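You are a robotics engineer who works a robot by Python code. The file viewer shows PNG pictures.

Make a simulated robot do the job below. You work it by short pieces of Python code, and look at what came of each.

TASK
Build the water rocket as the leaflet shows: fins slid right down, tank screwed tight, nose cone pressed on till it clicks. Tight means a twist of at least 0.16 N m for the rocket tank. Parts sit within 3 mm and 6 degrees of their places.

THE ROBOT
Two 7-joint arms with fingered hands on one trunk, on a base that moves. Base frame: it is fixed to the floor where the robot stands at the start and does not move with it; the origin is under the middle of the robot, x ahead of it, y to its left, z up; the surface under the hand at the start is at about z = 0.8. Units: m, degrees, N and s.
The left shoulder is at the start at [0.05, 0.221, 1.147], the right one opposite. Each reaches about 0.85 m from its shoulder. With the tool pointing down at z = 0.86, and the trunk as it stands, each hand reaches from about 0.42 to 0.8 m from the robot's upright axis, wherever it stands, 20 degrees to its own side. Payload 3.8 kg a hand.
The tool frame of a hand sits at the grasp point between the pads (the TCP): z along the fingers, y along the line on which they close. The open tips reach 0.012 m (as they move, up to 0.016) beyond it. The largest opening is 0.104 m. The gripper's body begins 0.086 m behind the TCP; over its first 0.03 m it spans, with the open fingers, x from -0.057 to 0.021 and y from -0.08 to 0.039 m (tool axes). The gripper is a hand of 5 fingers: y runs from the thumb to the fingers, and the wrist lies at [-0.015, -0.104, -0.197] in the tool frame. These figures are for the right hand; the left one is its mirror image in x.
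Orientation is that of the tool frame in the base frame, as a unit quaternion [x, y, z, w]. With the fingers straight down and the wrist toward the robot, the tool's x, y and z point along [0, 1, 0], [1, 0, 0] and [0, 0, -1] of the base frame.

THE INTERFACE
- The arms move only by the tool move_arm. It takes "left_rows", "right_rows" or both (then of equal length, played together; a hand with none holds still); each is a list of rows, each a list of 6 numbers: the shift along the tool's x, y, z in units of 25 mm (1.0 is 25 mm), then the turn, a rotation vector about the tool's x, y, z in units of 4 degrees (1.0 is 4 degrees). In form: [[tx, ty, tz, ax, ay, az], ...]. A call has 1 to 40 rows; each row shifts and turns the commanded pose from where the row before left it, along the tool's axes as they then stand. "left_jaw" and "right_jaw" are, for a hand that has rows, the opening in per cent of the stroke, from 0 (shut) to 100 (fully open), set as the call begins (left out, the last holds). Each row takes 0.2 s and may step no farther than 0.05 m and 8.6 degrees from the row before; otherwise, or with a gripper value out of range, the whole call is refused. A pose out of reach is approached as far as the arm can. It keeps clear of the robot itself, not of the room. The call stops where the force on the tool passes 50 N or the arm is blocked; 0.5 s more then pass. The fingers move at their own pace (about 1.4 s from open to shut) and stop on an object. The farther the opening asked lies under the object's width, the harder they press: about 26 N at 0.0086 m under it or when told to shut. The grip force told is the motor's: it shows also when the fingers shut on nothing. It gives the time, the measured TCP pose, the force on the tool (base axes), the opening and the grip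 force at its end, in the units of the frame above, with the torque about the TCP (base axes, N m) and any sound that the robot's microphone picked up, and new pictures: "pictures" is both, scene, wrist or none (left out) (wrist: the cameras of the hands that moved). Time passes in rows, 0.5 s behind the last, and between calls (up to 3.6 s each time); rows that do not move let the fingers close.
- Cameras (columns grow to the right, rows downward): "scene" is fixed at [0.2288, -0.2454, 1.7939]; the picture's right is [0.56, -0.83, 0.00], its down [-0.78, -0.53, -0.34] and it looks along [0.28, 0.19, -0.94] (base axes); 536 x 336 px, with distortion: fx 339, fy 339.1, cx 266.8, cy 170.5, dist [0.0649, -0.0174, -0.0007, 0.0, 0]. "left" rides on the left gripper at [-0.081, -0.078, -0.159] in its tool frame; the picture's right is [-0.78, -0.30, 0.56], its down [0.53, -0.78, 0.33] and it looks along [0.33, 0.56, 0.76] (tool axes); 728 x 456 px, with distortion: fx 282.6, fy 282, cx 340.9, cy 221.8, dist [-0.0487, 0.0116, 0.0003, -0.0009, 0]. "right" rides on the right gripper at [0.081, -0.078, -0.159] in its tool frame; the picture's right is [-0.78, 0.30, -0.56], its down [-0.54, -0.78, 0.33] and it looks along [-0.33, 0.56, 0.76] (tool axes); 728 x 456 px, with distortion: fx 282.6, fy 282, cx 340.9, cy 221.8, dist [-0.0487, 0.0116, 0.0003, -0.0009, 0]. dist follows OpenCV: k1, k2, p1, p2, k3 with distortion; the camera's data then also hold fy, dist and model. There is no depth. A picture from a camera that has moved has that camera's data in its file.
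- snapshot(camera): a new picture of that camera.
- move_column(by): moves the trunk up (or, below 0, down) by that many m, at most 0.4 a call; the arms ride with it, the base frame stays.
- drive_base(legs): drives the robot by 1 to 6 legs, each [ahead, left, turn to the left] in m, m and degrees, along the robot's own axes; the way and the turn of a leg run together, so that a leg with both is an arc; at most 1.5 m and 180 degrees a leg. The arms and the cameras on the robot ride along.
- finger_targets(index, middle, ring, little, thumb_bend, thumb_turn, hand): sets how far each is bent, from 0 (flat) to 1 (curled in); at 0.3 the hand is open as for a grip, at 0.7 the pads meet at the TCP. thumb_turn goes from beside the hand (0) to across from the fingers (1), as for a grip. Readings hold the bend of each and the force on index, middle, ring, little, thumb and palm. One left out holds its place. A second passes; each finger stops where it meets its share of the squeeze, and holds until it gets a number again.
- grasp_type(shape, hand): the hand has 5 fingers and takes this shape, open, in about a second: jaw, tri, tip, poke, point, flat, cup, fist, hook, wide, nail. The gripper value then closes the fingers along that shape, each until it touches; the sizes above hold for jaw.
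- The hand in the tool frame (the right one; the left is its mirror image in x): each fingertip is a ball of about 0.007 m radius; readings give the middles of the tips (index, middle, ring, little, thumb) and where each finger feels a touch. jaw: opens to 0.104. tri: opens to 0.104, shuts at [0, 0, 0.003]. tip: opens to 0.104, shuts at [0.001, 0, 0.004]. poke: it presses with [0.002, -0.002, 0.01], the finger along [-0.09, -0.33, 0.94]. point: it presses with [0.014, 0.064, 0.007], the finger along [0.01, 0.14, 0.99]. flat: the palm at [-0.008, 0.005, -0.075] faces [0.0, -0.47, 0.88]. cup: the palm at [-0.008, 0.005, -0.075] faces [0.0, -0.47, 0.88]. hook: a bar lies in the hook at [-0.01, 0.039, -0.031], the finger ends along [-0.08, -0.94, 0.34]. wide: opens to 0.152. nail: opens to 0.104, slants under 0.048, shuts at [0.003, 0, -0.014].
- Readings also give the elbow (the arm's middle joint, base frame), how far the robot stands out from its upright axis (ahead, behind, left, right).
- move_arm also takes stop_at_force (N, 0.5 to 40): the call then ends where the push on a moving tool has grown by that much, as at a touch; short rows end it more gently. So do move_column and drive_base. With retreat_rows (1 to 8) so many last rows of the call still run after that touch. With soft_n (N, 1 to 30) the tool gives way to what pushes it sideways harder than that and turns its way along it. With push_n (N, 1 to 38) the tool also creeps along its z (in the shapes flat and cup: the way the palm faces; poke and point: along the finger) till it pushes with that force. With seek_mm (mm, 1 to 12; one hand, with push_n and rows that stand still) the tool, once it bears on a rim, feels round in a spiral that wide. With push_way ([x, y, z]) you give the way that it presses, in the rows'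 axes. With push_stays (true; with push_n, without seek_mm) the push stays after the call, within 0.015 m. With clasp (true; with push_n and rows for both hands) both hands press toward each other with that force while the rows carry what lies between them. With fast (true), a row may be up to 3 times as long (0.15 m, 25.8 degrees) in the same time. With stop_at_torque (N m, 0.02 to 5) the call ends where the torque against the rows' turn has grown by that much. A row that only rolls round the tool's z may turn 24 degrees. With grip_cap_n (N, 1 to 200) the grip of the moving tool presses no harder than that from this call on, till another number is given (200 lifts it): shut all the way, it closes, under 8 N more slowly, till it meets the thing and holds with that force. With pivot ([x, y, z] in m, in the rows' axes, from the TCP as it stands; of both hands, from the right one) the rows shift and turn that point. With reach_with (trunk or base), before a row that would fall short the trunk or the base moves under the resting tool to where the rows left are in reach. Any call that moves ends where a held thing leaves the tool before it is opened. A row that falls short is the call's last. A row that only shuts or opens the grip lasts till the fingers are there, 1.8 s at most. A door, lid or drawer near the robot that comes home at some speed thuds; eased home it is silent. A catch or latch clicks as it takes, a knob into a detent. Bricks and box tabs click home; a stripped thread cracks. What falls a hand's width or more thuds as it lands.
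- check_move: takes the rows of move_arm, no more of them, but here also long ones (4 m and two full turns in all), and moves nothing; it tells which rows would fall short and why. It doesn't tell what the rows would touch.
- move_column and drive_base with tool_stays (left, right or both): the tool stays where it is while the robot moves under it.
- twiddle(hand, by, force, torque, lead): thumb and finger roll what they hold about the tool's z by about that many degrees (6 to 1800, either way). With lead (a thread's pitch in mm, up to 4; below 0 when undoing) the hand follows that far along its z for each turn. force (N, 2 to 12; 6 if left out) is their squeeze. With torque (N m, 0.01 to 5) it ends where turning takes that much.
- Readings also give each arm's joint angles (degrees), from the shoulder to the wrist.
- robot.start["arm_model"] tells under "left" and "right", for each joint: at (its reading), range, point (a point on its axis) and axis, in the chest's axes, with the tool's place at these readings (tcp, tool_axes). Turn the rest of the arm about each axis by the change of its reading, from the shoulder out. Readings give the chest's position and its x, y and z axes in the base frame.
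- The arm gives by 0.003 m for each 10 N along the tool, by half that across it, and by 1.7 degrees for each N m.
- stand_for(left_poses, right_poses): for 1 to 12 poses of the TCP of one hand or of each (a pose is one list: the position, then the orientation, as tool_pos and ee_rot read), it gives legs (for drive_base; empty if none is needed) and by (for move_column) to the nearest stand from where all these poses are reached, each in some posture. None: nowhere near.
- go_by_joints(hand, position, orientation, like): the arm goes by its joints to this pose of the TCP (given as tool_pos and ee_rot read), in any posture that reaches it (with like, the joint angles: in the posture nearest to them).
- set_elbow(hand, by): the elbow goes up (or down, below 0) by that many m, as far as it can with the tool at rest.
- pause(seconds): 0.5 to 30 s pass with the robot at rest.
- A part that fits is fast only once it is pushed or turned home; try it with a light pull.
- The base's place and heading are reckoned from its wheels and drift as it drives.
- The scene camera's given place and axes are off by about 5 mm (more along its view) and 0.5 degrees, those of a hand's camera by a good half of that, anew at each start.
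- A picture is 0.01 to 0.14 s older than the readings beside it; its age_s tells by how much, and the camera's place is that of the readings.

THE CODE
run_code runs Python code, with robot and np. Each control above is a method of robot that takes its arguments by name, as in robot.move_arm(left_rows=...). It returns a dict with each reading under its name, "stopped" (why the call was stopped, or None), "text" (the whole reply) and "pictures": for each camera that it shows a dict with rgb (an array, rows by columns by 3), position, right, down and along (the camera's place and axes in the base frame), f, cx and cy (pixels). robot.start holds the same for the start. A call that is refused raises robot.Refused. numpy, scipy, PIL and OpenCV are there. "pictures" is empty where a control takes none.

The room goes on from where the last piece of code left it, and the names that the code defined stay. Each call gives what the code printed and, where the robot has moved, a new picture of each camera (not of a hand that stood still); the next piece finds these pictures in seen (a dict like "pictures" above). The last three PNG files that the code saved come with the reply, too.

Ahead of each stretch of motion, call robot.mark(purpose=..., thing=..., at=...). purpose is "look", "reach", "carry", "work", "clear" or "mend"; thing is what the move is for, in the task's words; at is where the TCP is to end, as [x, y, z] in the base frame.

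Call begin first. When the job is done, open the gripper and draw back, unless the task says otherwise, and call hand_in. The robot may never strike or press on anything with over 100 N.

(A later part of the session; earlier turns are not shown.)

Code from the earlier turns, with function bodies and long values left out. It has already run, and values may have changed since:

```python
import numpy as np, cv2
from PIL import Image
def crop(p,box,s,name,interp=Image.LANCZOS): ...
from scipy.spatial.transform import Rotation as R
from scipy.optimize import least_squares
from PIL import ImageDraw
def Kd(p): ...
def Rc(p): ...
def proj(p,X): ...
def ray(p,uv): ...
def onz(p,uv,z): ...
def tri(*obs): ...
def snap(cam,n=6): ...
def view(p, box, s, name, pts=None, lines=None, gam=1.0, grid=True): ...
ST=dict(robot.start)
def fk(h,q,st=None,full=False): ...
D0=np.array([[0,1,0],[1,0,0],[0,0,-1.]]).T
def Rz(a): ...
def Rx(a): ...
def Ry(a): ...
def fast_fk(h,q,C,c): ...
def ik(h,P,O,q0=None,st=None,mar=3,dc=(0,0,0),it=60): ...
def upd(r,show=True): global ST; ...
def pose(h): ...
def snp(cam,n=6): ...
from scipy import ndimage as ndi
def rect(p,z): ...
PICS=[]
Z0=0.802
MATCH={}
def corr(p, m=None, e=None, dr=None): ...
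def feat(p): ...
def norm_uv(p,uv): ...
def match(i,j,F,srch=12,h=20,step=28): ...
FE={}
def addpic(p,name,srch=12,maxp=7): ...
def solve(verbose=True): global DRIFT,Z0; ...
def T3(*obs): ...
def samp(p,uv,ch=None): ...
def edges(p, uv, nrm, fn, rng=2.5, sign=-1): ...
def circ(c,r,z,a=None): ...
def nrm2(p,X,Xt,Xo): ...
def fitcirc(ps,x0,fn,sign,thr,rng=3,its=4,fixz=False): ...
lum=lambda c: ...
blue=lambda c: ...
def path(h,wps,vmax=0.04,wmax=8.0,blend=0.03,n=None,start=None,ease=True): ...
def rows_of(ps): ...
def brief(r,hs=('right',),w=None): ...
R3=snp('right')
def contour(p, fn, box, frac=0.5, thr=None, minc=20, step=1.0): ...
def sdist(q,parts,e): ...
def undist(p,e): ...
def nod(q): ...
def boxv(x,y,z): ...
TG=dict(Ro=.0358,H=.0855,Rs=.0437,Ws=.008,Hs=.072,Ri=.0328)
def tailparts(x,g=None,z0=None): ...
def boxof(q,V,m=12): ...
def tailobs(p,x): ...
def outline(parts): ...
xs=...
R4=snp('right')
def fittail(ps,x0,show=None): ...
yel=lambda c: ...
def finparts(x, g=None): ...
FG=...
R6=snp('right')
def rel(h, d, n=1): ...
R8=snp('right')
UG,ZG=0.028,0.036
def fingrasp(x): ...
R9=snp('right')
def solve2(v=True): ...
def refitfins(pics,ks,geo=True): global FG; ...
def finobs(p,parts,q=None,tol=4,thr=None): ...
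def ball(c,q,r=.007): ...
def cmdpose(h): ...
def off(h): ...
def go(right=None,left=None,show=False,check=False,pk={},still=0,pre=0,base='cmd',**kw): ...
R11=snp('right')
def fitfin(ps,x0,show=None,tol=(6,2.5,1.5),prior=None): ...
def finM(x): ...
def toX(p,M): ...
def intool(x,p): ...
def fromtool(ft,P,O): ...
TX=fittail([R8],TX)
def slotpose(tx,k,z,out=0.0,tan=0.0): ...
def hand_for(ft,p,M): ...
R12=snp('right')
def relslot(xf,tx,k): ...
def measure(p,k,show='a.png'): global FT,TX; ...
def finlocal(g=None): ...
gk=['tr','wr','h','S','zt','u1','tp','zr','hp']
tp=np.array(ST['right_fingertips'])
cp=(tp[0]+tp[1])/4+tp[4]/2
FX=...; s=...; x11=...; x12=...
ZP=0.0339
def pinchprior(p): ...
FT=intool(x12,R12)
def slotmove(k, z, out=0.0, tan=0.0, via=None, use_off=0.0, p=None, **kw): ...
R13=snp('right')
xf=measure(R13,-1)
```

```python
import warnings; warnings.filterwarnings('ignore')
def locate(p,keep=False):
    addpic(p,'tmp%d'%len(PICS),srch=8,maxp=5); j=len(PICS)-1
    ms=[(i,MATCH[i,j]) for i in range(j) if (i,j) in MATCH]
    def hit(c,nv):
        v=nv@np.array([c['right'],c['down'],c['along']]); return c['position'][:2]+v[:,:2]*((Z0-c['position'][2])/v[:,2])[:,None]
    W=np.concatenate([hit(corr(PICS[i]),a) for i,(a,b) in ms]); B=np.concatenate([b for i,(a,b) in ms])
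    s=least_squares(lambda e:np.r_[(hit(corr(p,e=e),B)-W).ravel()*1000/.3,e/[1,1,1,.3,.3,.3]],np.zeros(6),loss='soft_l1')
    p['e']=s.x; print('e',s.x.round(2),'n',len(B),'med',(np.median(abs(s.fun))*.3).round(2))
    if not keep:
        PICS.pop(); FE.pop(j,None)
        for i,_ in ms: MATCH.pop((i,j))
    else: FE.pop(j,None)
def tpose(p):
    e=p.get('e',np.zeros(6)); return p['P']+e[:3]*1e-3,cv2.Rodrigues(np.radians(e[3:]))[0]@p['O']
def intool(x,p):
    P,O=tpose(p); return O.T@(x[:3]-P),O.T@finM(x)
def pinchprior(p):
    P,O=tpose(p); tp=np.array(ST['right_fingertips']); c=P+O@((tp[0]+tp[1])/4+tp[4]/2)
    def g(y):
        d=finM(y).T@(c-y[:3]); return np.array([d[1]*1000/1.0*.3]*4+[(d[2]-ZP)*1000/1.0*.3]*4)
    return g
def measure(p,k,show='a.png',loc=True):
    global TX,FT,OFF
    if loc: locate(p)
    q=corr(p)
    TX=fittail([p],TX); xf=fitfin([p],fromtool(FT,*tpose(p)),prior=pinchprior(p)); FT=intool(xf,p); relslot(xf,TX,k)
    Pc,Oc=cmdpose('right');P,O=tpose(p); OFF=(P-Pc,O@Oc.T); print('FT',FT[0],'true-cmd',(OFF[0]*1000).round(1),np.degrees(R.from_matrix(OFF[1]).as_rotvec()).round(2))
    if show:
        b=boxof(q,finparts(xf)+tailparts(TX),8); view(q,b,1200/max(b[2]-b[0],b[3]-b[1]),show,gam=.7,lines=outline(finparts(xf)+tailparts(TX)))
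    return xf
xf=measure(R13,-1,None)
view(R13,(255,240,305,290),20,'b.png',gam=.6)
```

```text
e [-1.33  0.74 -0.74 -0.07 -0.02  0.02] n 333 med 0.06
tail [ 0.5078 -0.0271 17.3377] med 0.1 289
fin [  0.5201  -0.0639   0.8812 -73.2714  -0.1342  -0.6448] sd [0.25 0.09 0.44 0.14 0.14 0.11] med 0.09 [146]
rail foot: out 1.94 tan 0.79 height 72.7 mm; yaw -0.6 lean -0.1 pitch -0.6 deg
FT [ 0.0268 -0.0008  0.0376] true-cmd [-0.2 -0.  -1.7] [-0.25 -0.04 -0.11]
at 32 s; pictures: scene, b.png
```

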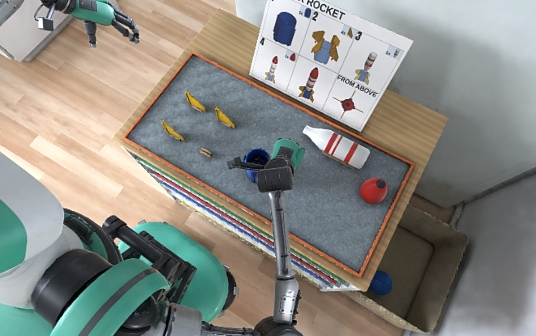

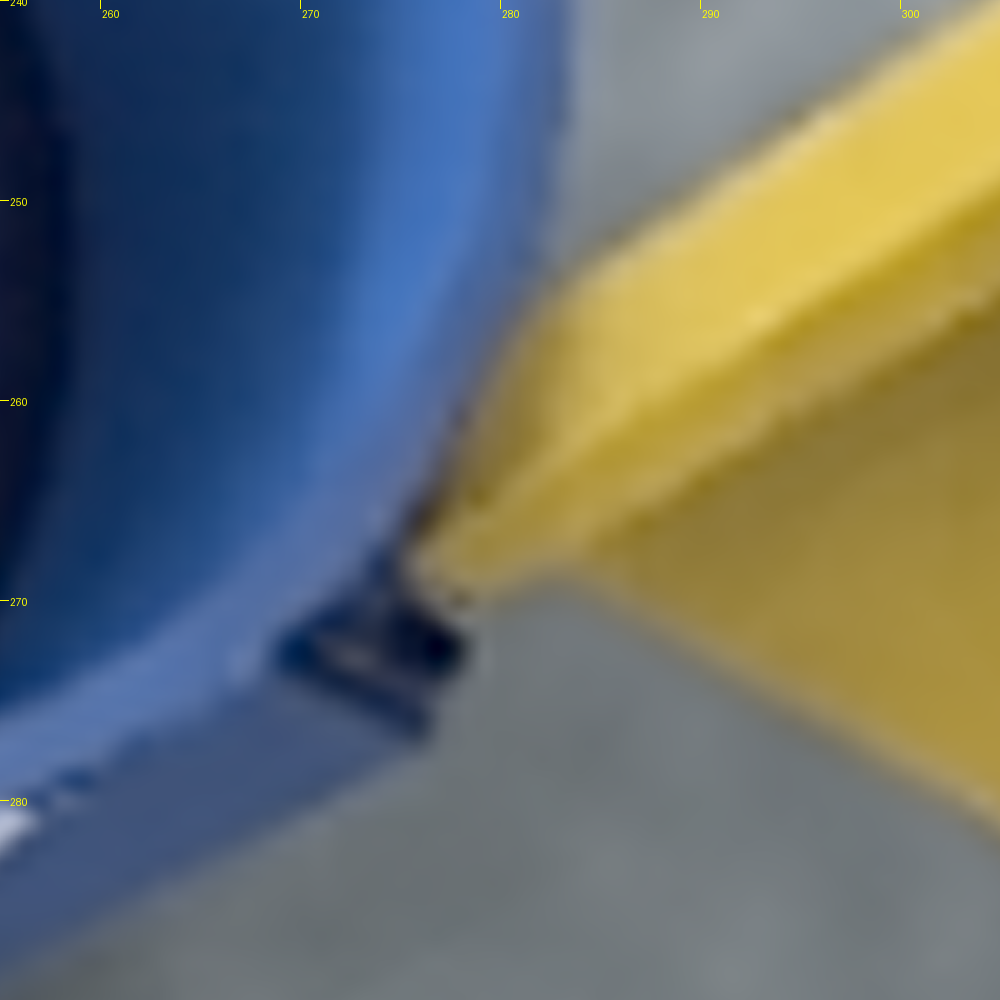

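```python
def finobs(p,parts,q=None,tol=4,thr=None):
    q=q or corr(p)
    try: e,n,o=contour(p,yel,boxof(q,parts,8),thr=thr or {'left':38,'right':40,'scene':50}[p['cam']],minc=8)
    except Exception: return nod(q),np.zeros((0,2)),np.zeros((0,2))
    bm=ndi.binary_dilation(blue(p['f32'])>35,iterations=4)
    k=(yel(o)<8)&~bm[e[:,1].round().astype(int),e[:,0].round().astype(int)]; e=e[k]
    if len(e)==0: return nod(q),e,e
    eu=undist(p,e); k=abs(sdist(nod(q),parts,eu))<tol
    return nod(q),eu[k],e[k]
xf=measure(R12,-1,None,loc=False); FT12=FT
xf=measure(R13,-1,None,loc=False)
relslot(fromtool(FT12,*tpose(R13)),TX,-1)
d=np.abs(R13['f32']-R12['f32']); Image.fromarray(np.clip(d*3,0,255).astype(np.uint8)).crop((260,200,380,320)).resize((840,840)).save('a.png')
```

```text
tail [ 0.5078 -0.0271 17.3616] med 0.1 279
fin [  0.5197  -0.0677   0.8952 -69.5397  -1.1872   0.111 ] sd [0.43 0.09 0.84 0.15 0.23 0.14] med 0.05 [149]
rail foot: out 5.42 tan -0.77 height 86.7 mm; yaw 3.1 lean -1.2 pitch 0.1 deg
FT [ 0.0285 -0.0016  0.0365] true-cmd [ 2.7 -4.6 11.2] [-0.42  0.87  3.02]
tail [ 0.5078 -0.0271 17.3377] med 0.1 289
fin [  0.52    -0.0637   0.8812 -73.1476  -0.1667  -0.5018] sd [0.26 0.11 0.46 0.16 0.15 0.13] med 0.07 [130]
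rail foot: out 1.81 tan 0.75 height 72.7 mm; yaw -0.5 lean -0.2 pitch -0.5 deg
FT [ 0.027  -0.0009  0.0376] true-cmd [-0.2 -0.  -1.7] [-0.25 -0.04 -0.11]
rail foot: out 0.22 tan -0.03 height 73.8 mm; yaw -0.0 lean -0.3 pitch -0.0 deg
at 32 s; pictures: scene, a.png
```

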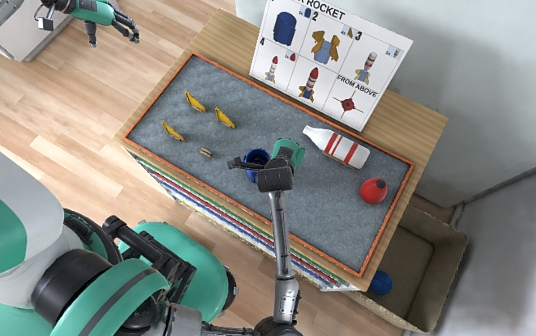

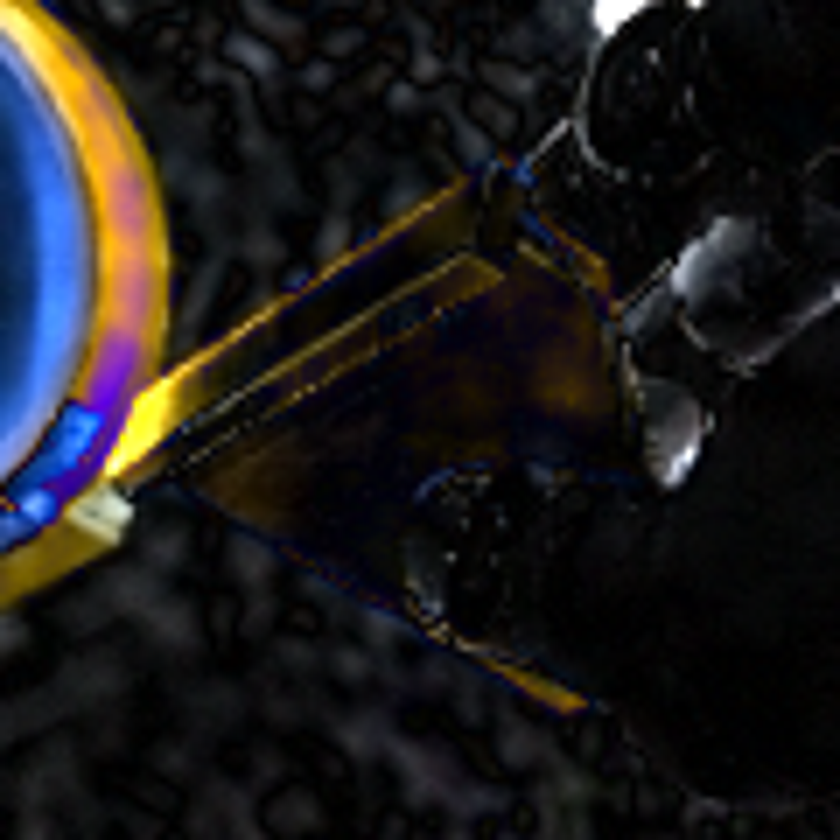

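```python
def slotcmd(k,z,out=0.,tan=0.):
    P,O=hand_for(FT,*slotpose(TX,k,z,out,tan)); return P-OFF[0],OFF[1].T@O
r=go(right=[slotcmd(-1,0.0715,0.0,0.0002),slotcmd(-1,0.055,0.0,0.0002)],pk=dict(vmax=0.002,blend=0),stop_at_force=3)
R14=snp('right'); xf=measure(R14,-1)
```

```text
t 34.5 stopped: None ["right joints allow a turn about the tool's z of: [140.0, -190.0]"]
right P [ 0.5263 -0.0883  0.9018] yaw 17.7 z [ 0.056  0.016 -0.998] F [0.3, 0.2, -0.1] T [-0.02, -0.01, 0.0] w 0.0 g 20.3 ff [8.6, 11.7, 0.1, 0.0, 20.6, 0.1] q [39.1, 61.2, -31.0, 116.7, 53.8, -66.1, 23.4] err_mm [ 0.3 -0.2 -1.1] deg [-0.1 -0.1 -0. ]
e [-0.79 -0.57  1.11  0.01 -0.05  0.08] n 315 med 0.06
tail [ 0.5057 -0.0243 16.9204] med 0.1 312
fin [  0.5168  -0.0589   0.8658 -71.4328  -0.0193   1.4993] sd [0.35 0.18 0.58 0.2  0.18 0.17] med 0.09 [120]
rail foot: out -0.38 tan 0.56 height 57.3 mm; yaw 1.6 lean -0.0 pitch 1.5 deg
FT [ 0.0312 -0.0014  0.0371] true-cmd [-1.2 -0.6  0. ] [0.07 0.01 0.15]
at 35 s; pictures: scene, right, a.png
```

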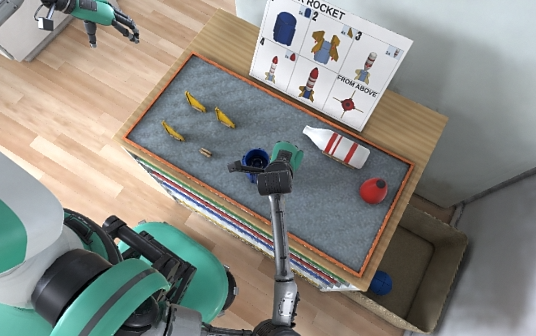

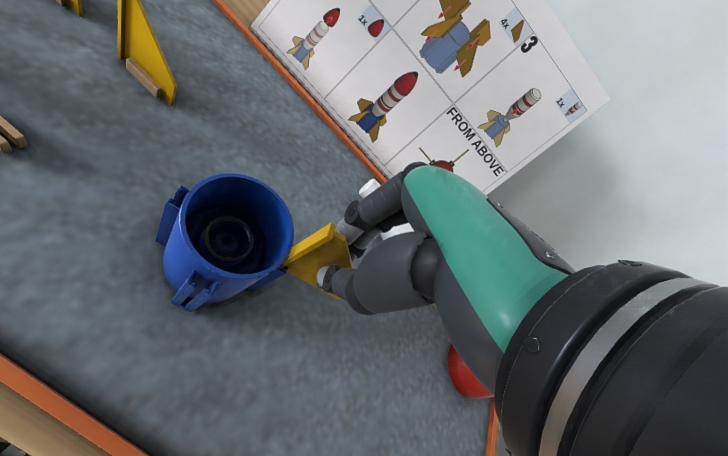

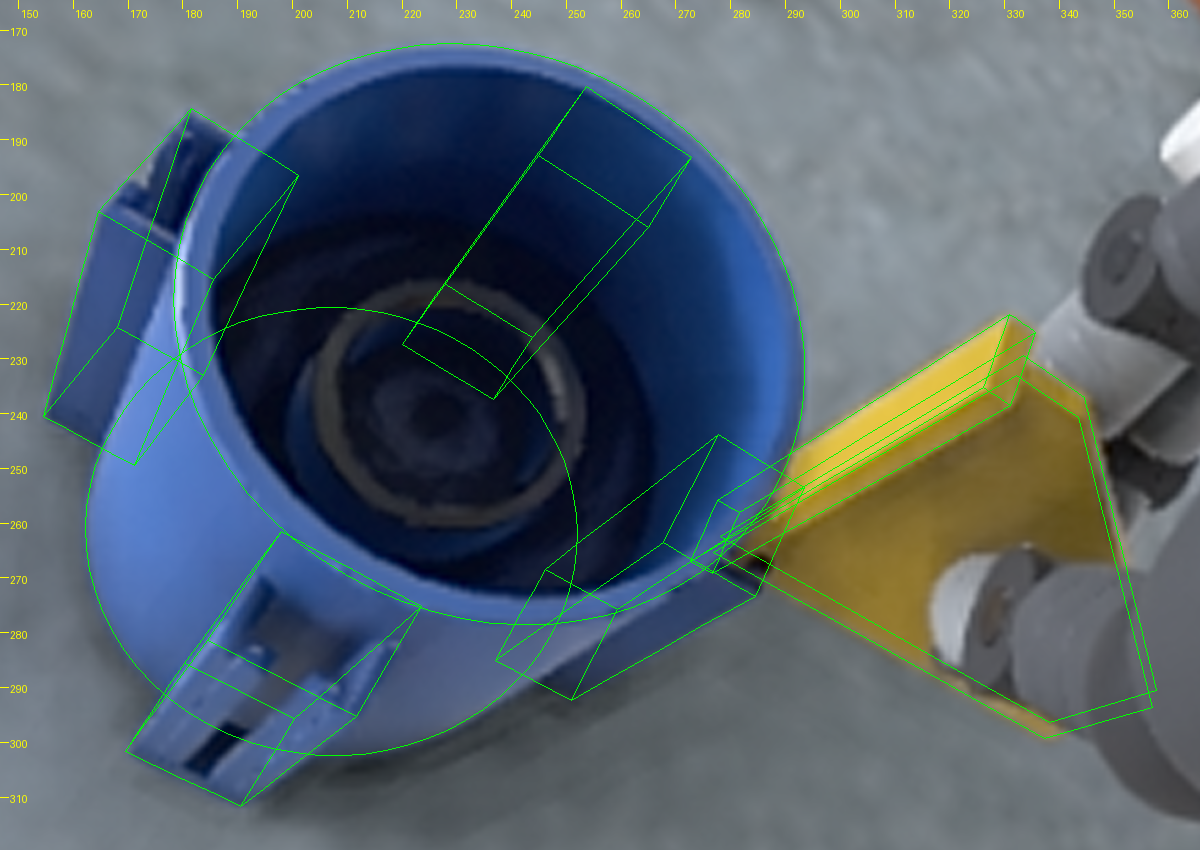

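```python
Pc,Oc=cmdpose('right')
r=go(right=[(Pc+[0.0003,-0.0005,-0.056],Oc)],pk=dict(vmax=0.004,blend=0),stop_at_force=5)
R15=snp('right'); locate(R15); TX=fittail([R15],TX,'a.png'); relslot(fromtool(FT12,*tpose(R15)),TX,-1)
```

```text
t 38.3 stopped: stopped in row 16 (right hand): the force on the tool changed by as much as was asked; the commanded pose now lies on the row's line, as far along as the tool got ["right joints allow a turn about the tool's z of: [80.0, -190.0]", "stopped in row 16 (right hand): the force on the tool changed by as much as was asked; the commanded pose now lies on the row's line, as far along as the tool got"]
right P [ 0.526  -0.0888  0.8528] yaw 17.7 z [ 0.056  0.019 -0.998] F [0.5, 0.1, 2.2] T [0.04, 0.01, -0.01] w 0.0 g 20.0 ff [9.5, 10.9, 0.0, 0.0, 20.7, 0.0] q [34.0, 60.3, -32.9, 114.4, 49.3, -59.8, 23.3] err_mm [-1.1  0.   5.9] deg [0.2 0.1 0.1]
e [ 0.06  0.01 -0.76 -0.04  0.07  0.08] n 254 med 0.06
tail [ 0.5073 -0.0266 18.0935] med 0.12 369
rail foot: out -0.38 tan -0.79 height 7.1 mm; yaw -0.1 lean -0.1 pitch 0.8 deg
at 38 s; pictures: scene, right, a.png
```

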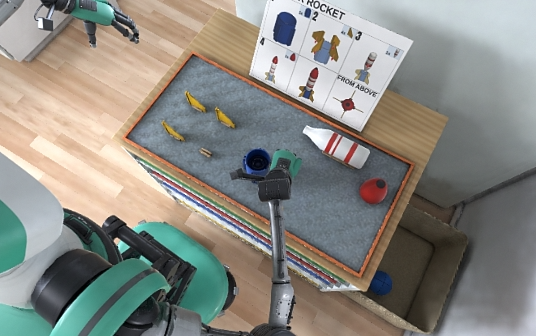

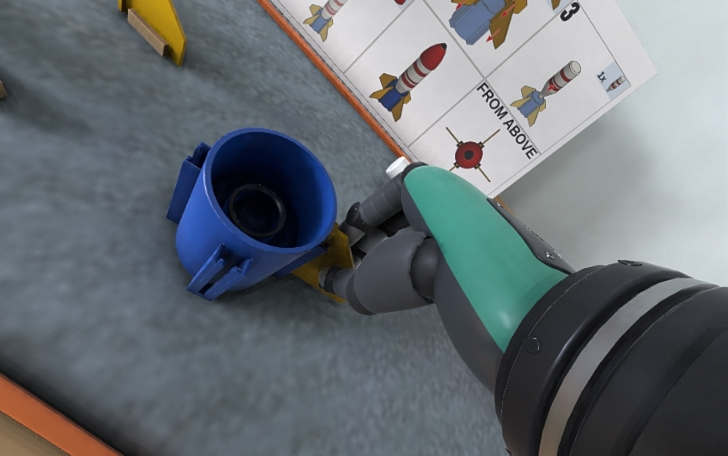

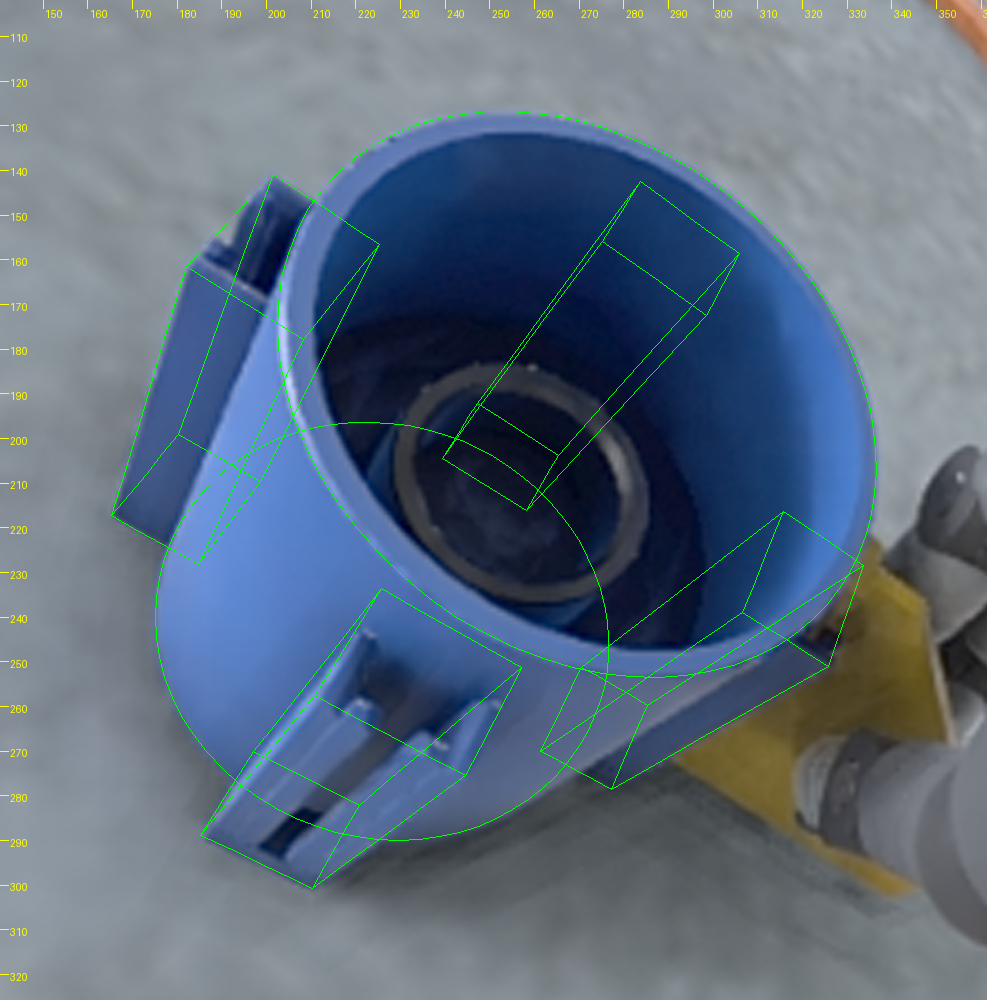

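```python
def slotview(p,tx,k,name,r=None):
    q=corr(p); a=tx[2]+90*k; r=r or TG['Rs']
    t,z=np.meshgrid(np.arange(-.012,.012,.0001),np.arange(.09,-.005,-.0001))
    W=np.c_[np.full(t.size,r),t.ravel(),z.ravel()]@Rz(a).T+[tx[0],tx[1],Z0]
    uv=proj(q,W).astype(np.float32)
    im=cv2.remap((255*(p['f32']/255)**.6).astype(np.float32),uv[:,0].reshape(t.shape),uv[:,1].reshape(t.shape),cv2.INTER_CUBIC)
    im=Image.fromarray(np.clip(im,0,255).astype(np.uint8));d=ImageDraw.Draw(im)
    for h in list(range(0,12,2))+list(range(20,90,10)): d.line([(0,900-h*10),(20,900-h*10)],fill=(255,255,0)); d.text((22,895-h*10),str(h),fill=(255,255,0))
    return np.array(im)
Image.fromarray(np.hstack([slotview(R15,TX,2,''),slotview(R3,fittail([R3],xs[1]),1,''),slotview(R4,fittail([R4],xs[1]),1,''),slotview(R8,fittail([R8],TX),1,'')])).save('a.png')
```

```text
tail [ 0.5429 -0.2421 43.0043] med 0.14 406
tail [ 0.5428 -0.2421 43.0172] med 0.11 250
tail [ 0.5078 -0.0273 17.4563] med 0.12 269
at 38 s; pictures: a.png
```

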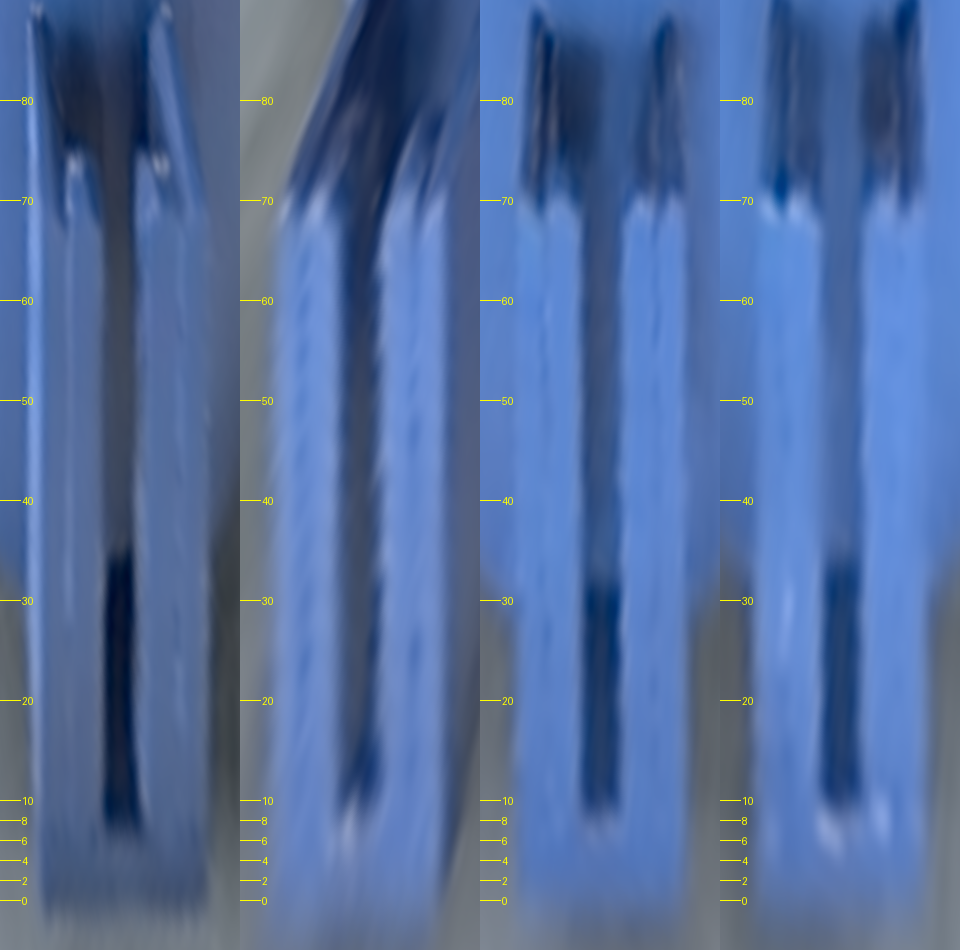

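```python
def fingrasp(x): return np.r_[x[:2],Z0]+Rz(-86.4)@np.array([UG,0,0.0375]),Rz(3.6)@D0
Pg,Og=fingrasp(FX[3]); Pc,Oc=cmdpose('right')
robot.mark(purpose='reach',thing='fin 2',at=list(Pg))
r=go(right=[(Pc+[0,0,0.075],Oc),(Pg+[0,-0.02,0.085],Og),(Pg+[0,0,0.045],Og),(Pg,Og)],right_jaw=30,pre=2,still=1,pk=dict(vmax=0.028,blend=0.02))
R16=snp('right'); S16=snp('scene'); locate(R16,keep=True); x=fitfin([R16],FX[3],'a.png',prior=lambda y:np.array([(y[2]-Z0)*3000,y[5],y[4]]*3)); print(intool(x,R16)[0])
```

```text
t 43.5 stopped: None ["right joints allow a turn about the tool's z of: [90.0, -110.0]"]
right P [0.5836 0.1516 0.8478] yaw 3.7 z [-0.003 -0.    -1.   ] F [-1.4, 0.0, -0.3] T [0.04, -0.02, 0.01] w 0.0301 g 0.1 ff [0.0, 0.0, 0.0, 0.0, 0.0, 0.0] q [58.2, 15.5, -56.4, 89.3, 20.9, -82.5, 50.6] err_mm [2.7 1.4 1.8] deg [-0.   0.2  0.1]
e [-0.19  0.18 -1.29  0.05  0.09  0.01] n 90 med 0.06
fin [  0.5795   0.1781   0.8084 -88.9329   0.1097   0.0575] sd [0.12 0.06 0.06 0.31 0.12 0.08] med 0.11 [111]
[ 0.0265 -0.002   0.0381]
at 44 s; pictures: scene, right, a.png
```

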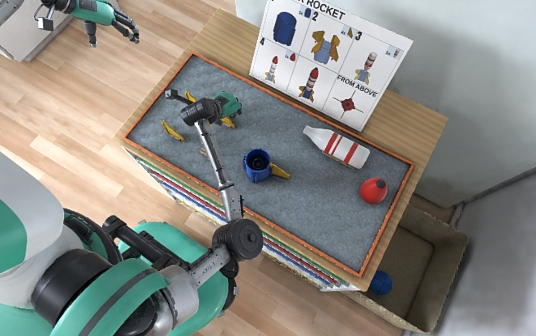

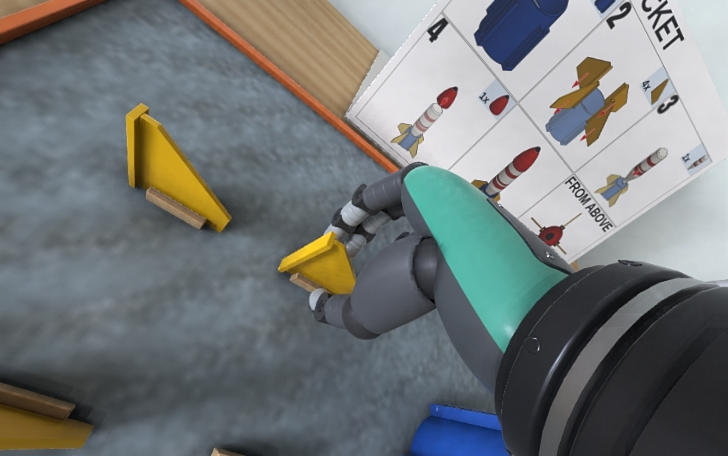

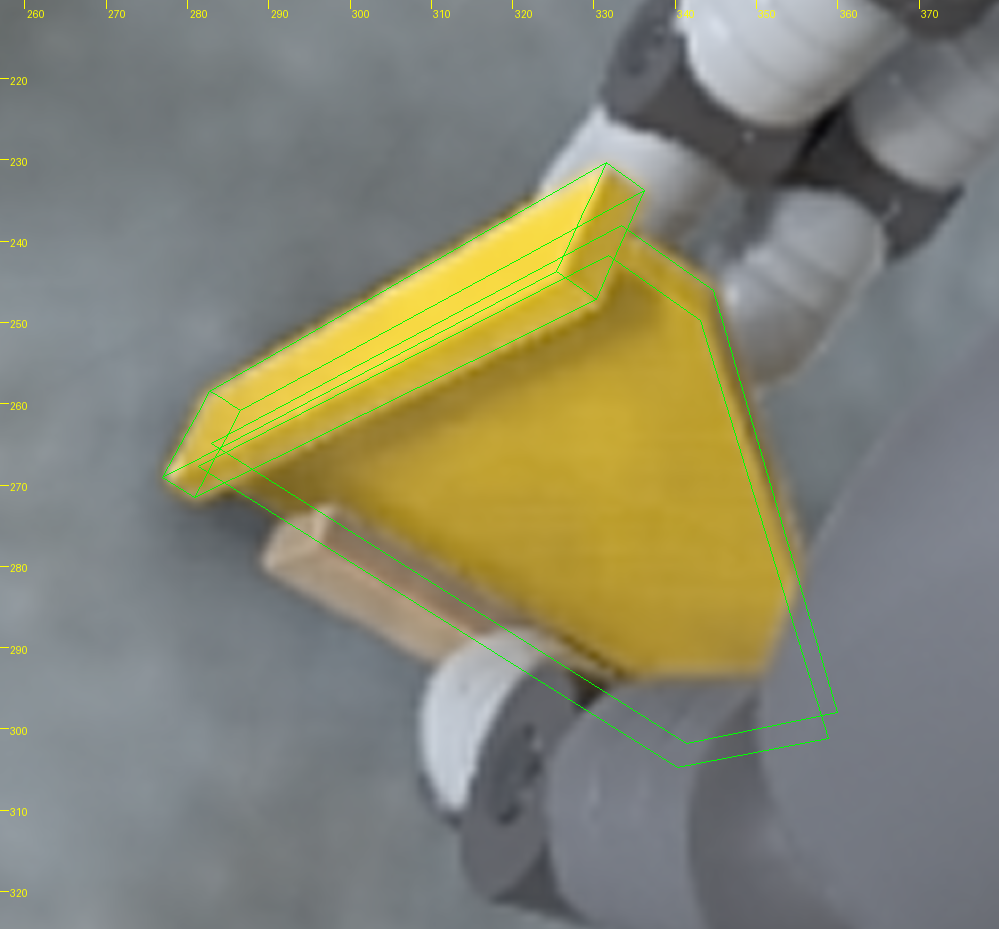

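```python
Pc,Oc=cmdpose('right')
r=go(right=[(Pc+[-0.0017,-0.0018,0],Oc)],right_jaw=0,still=4)
print(r['right_fingertips']); R17=snp('right'); locate(R17)
P,O=tpose(R17); ZP=P[2]-Z0-0.0038; print(ZP)
TX=fittail([R15],TX); fittail([S16],TX)
Pp,Op=hand_for(FT12,*slotpose(TX,0,0.090,out=0.004)); Pc,Oc=cmdpose('right')
W=[(Pc+[0,0,0.05],Oc),(Pc+[0,-0.015,0.10],Rz(14)@D0),(Pp+[0,0,0.012],Op),(Pp,Op)]
go(right=W+[(Pp+[0,0,-0.085],Op)],pk=dict(vmax=0.03,blend=0.015),check=True)
```

```text
t 45.2 stopped: None ["right joints allow a turn about the tool's z of: [90.0, -120.0]"]
right P [0.5804 0.1503 0.8475] yaw 3.6 z [-0.003 -0.    -1.   ] F [0.6, -0.3, -0.6] T [-0.02, -0.03, 0.01] w 0.0 g 20.3 ff [7.2, 6.5, 0.1, 0.1, 12.7, 0.1] q [57.8, 16.1, -56.3, 90.3, 20.9, -82.7, 50.7] err_mm [1.1 1.6 1.9] deg [-0.1  0.1 -0.1]
[[0.0084, 0.0049, 0.0036], [-0.0089, 0.0031, 0.0041], [-0.0251, -0.0069, -0.0567], [-0.036, -0.0076, -0.0632], [0.0002, -0.0095, 0.0035]]
e [-0.95 -0.64  0.87  0.04 -0.07  0.15] n 174 med 0.2
0.03611320936511345
tail [ 0.5073 -0.0266 18.0935] med 0.12 369
tail [ 0.5079 -0.0259 16.785 ] med 0.18 73
20 every row is in reach
right fingertips at the last pose, as now bent (base frame): [[0.564, -0.004, 0.846], [0.58, 0.001, 0.847], [0.599, -0.008, 0.907], [0.61, -0.006, 0.913], [0.576, -0.014, 0.847]]
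at 45 s; pictures: scene, right
```

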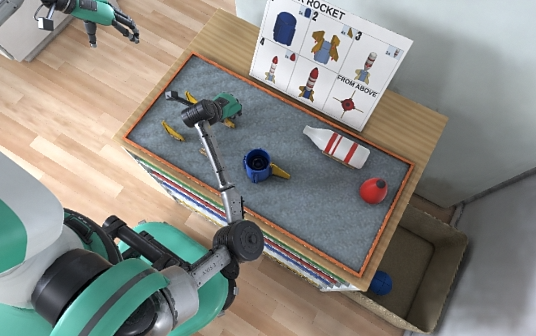

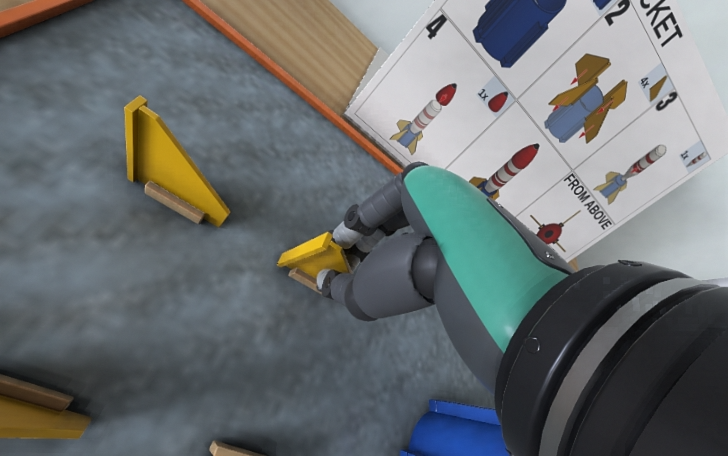

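```python
ZP=0.0347
FT=(FT12[0]+[-0.0005,-0.002,0.001],FT12[1])
Pp,Op=hand_for(FT,*slotpose(TX,0,0.091,out=0.005))
W=[(Pc+[0,0,0.05],Oc),(Pc+[0,-0.015,0.10],Rz(14)@D0),(Pp+[0,0,0.010],Op),(Pp,Op)]
robot.mark(purpose='carry',thing='fin 2',at=list(Pp))
r=go(right=W,pk=dict(vmax=0.03,blend=0.015),still=2)
print(r['right_fingertips']);R18=snp('right');S18=snp('scene')
xf=measure(R18,0)
```

```text
t 49.3 stopped: None ["right joints allow a turn about the tool's z of: [260.0, -30.0]"]
right P [ 0.5728 -0.002   0.9393] yaw 108.1 z [-0.003  0.056 -0.998] F [1.3, 0.8, -1.1] T [-0.02, 0.0, -0.01] w 0.0 g 20.2 ff [7.7, 9.7, 0.0, 0.0, 17.6, 0.1] q [72.8, 25.7, -39.8, 59.3, 90.6, -103.2, -80.0] err_mm [0.  1.8 1.9] deg [-0.2 -0.2  0.2]
[[0.009, 0.0007, 0.0034], [-0.0096, 0.0052, 0.0047], [-0.0246, -0.0043, -0.0665], [-0.0371, -0.0053, -0.0693], [-0.004, -0.0082, 0.002]]
e [ 0.04  1.2   0.63  0.03 -0.18 -0.02] n 166 med 0.13
tail [ 0.5071 -0.0265 18.0039] med 0.12 193
fin [ 0.5548 -0.0205  0.899  27.823  -9.2061 -6.9342] sd [0.27 1.46 0.59 2.03 1.01 0.68] med 0.03 [21]
rail foot: out 10.50 tan -9.05 height 90.6 mm; yaw 9.8 lean -9.2 pitch -6.9 deg
FT [ 0.0239 -0.0153  0.0397] true-cmd [-0.3  2.8  2.5] [-0.03 -0.33  0.04]
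at 49 s; pictures: scene, right, a.png
```

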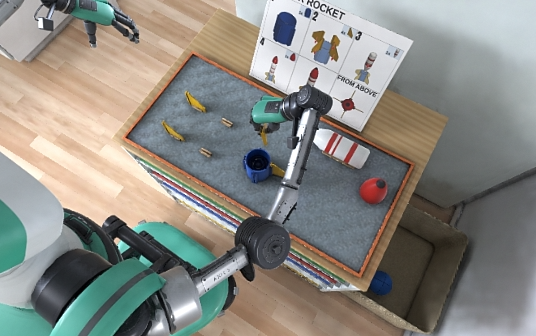

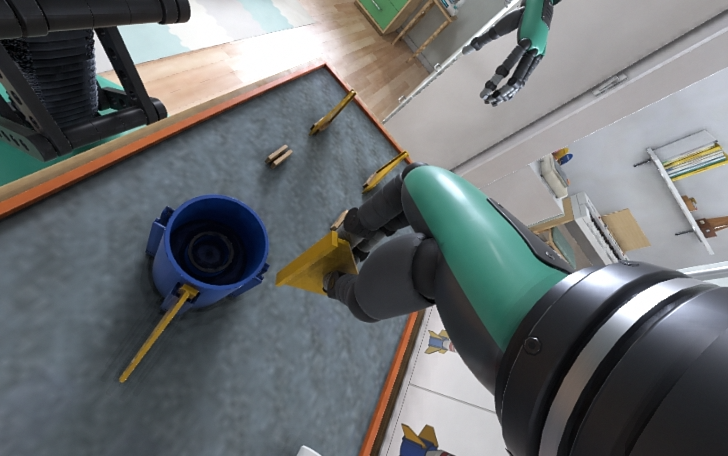

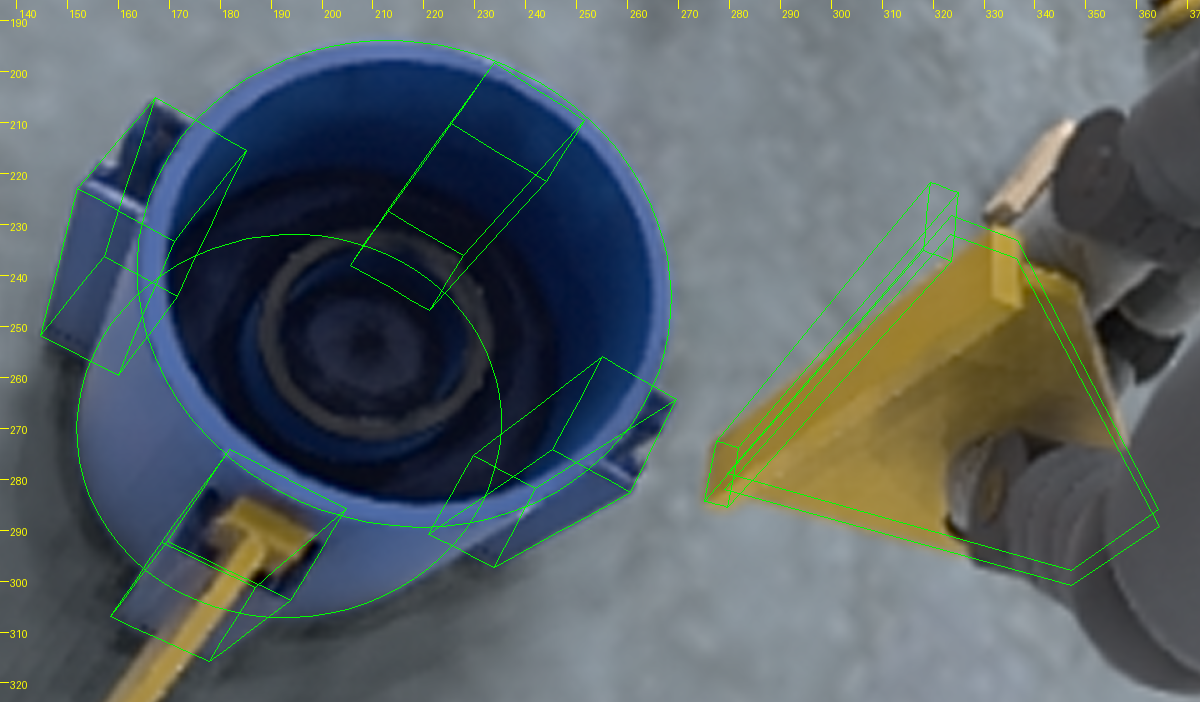

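```python
def finguess(p):
    tp=np.array(ST['right_fingertips']); u=tp[1]-tp[0];u/=np.linalg.norm(u); m=(tp[0]+tp[1])/2; w=m-tp[4]; w-=u*(u@w); w/=np.linalg.norm(w)
    M=np.c_[u,w,np.cross(u,w)]; c=(m+tp[4])/2
    return fromtool((c-M@np.array([0.028,0,ZP]),M),*tpose(p))
def finobs(p,parts,q=None,tol=4,thr=None):
    q=q or corr(p)
    try: e,n,o=contour(p,yel,boxof(q,parts,14),thr=thr or {'left':38,'right':25,'scene':50}[p['cam']],minc=8)
    except Exception: return nod(q),np.zeros((0,2)),np.zeros((0,2))
    bm=ndi.binary_dilation(blue(p['f32'])>35,iterations=4)
    k=(yel(o)<8)&~bm[e[:,1].round().astype(int),e[:,0].round().astype(int)]; e=e[k]
    if len(e)==0: return nod(q),e,e
    eu=undist(p,e); k=abs(sdist(nod(q),parts,eu))<tol
    return nod(q),eu[k],e[k]
xg=finguess(R18);print(xg)
xf=fitfin([R18],xg,'a.png',tol=(10,5,2.5,1.5),prior=pinchprior(R18)); relslot(xf,TX,0); FT=intool(xf,R18);print(FT)
view(corr(S18),(235,100,295,160),16,'b.png',lines=outline(finparts(xf)))
print(ST['right_bend'])
```

```text
[ 0.5532 -0.0217  0.9035 32.0875 -7.458   2.1774]
fin [ 0.554  -0.0227  0.9025 31.9009 -6.7544  0.3977] sd [0.08 0.19 0.36 0.2  0.17 0.16] med 0.07 [157]
rail foot: out 9.00 tan -10.90 height 94.1 mm; yaw 13.9 lean -6.8 pitch 0.4 deg
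(array([ 0.0254, -0.017 ,  0.0361]), array([[-0.9707,  0.2401,  0.0037],
       [ 0.2373,  0.9566,  0.1692],
       [ 0.0371,  0.1651, -0.9856]]))
[0.71, 0.7, 1.0, 1.0, 0.69, 1.0]
at 49 s; pictures: a.png, b.png
```

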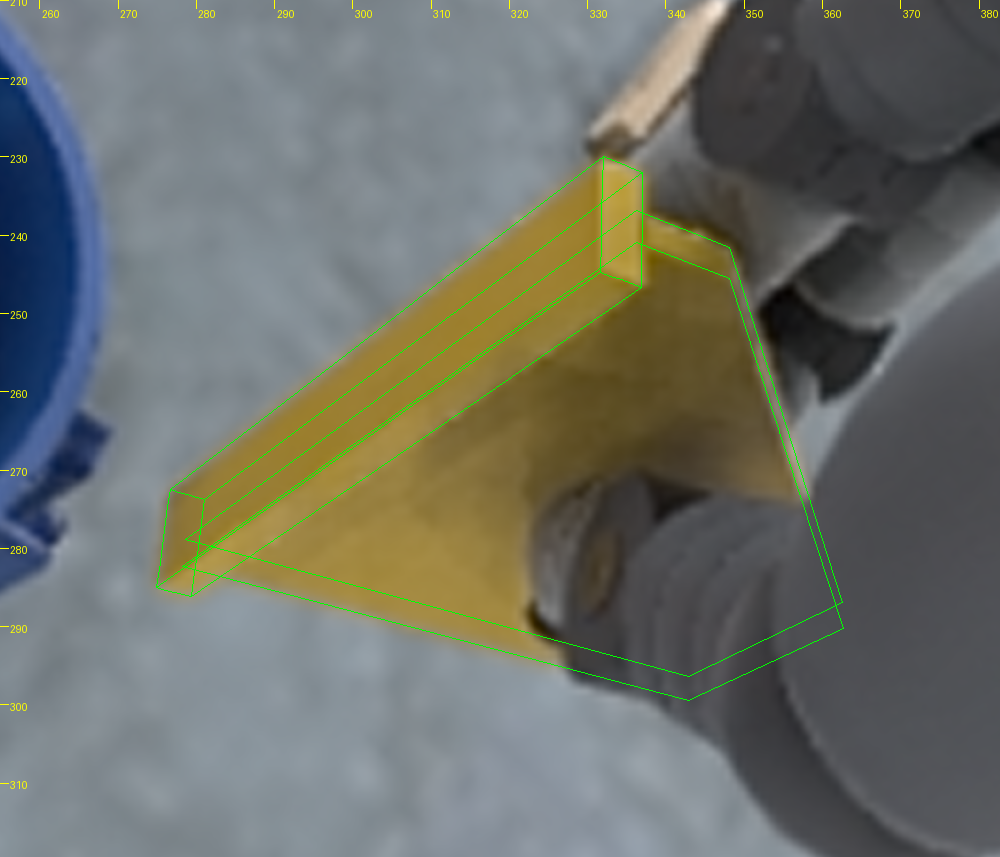

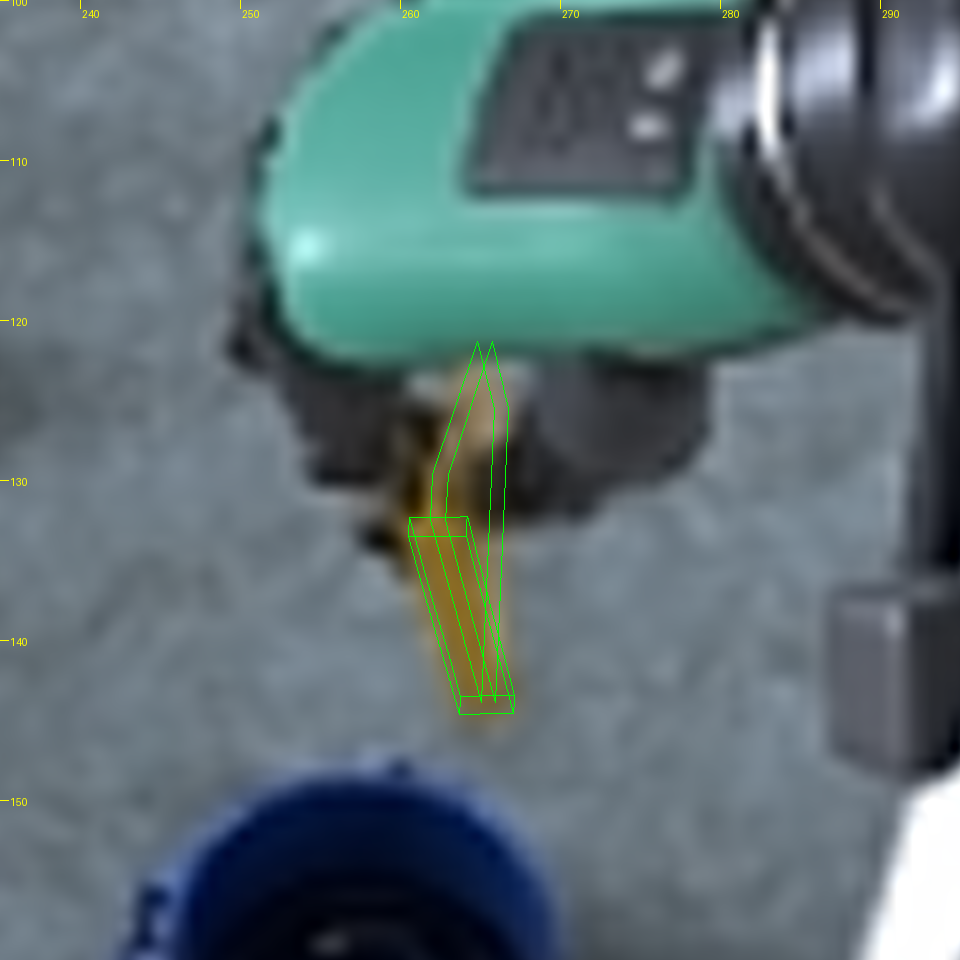

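```python
OFF=(OFF[0]*0.5,np.eye(3))
W=[slotcmd(0,0.088,0.005),slotcmd(0,0.077,0.003)]
go(right=W+[slotcmd(0,0.005)],pk=dict(vmax=0.008,wmax=5,blend=0.004),check=True)
robot.mark(purpose='work',thing='fin 2',at=list(slotcmd(0,0.007)[0]))
r=go(right=W,pk=dict(vmax=0.008,wmax=5,blend=0.004),still=2)
print(r['right_fingertips']);R19=snp('right');S19=snp('scene')
xf=measure(R19,0)
```

```text
15 every row is in reach
right fingertips at the last pose, as now bent (base frame): [[0.559, -0.003, 0.847], [0.575, 0.003, 0.847], [0.593, -0.017, 0.915], [0.605, -0.018, 0.919], [0.571, -0.011, 0.847]]
t 51.0 stopped: None ["right joints allow a turn about the tool's z of: [250.0, -50.0]"]
right P [ 0.5707 -0.0024  0.922 ] yaw 94.1 z [-0.016  0.171 -0.985] F [-0.8, -0.6, 0.5] T [0.02, 0.02, -0.01] w 0.0 g 19.6 ff [10.2, 11.1, 0.0, 0.0, 21.4, 0.0] q [64.7, 31.0, -35.8, 67.1, 94.3, -93.1, -69.8] err_mm [ 0.9  0.8 -0.6] deg [0.1 0.  0. ]
[[0.0123, 0.0009, 0.0033], [-0.0096, 0.0052, 0.0047], [-0.0246, -0.0043, -0.0665], [-0.0371, -0.0053, -0.0693], [-0.0018, -0.0082, 0.0015]]
e [ 0.2   0.6   0.17 -0.02 -0.05 -0.04] n 187 med 0.11
tail [ 0.5071 -0.0265 18.3455] med 0.16 236
fin [ 0.5453 -0.0109  0.8828 14.8267 -0.3017  0.983 ] sd [0.15 0.33 0.54 0.24 0.24 0.2 ] med 0.07 [131]
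rail foot: out 4.40 tan 2.82 height 74.3 mm; yaw -3.5 lean -0.3 pitch 1.0 deg
FT [ 0.026  -0.0139  0.0377] true-cmd [ 1.3  1.4 -0.5] [ 0.05 -0.08  0.  ]
at 51 s; pictures: scene, right, a.png
```

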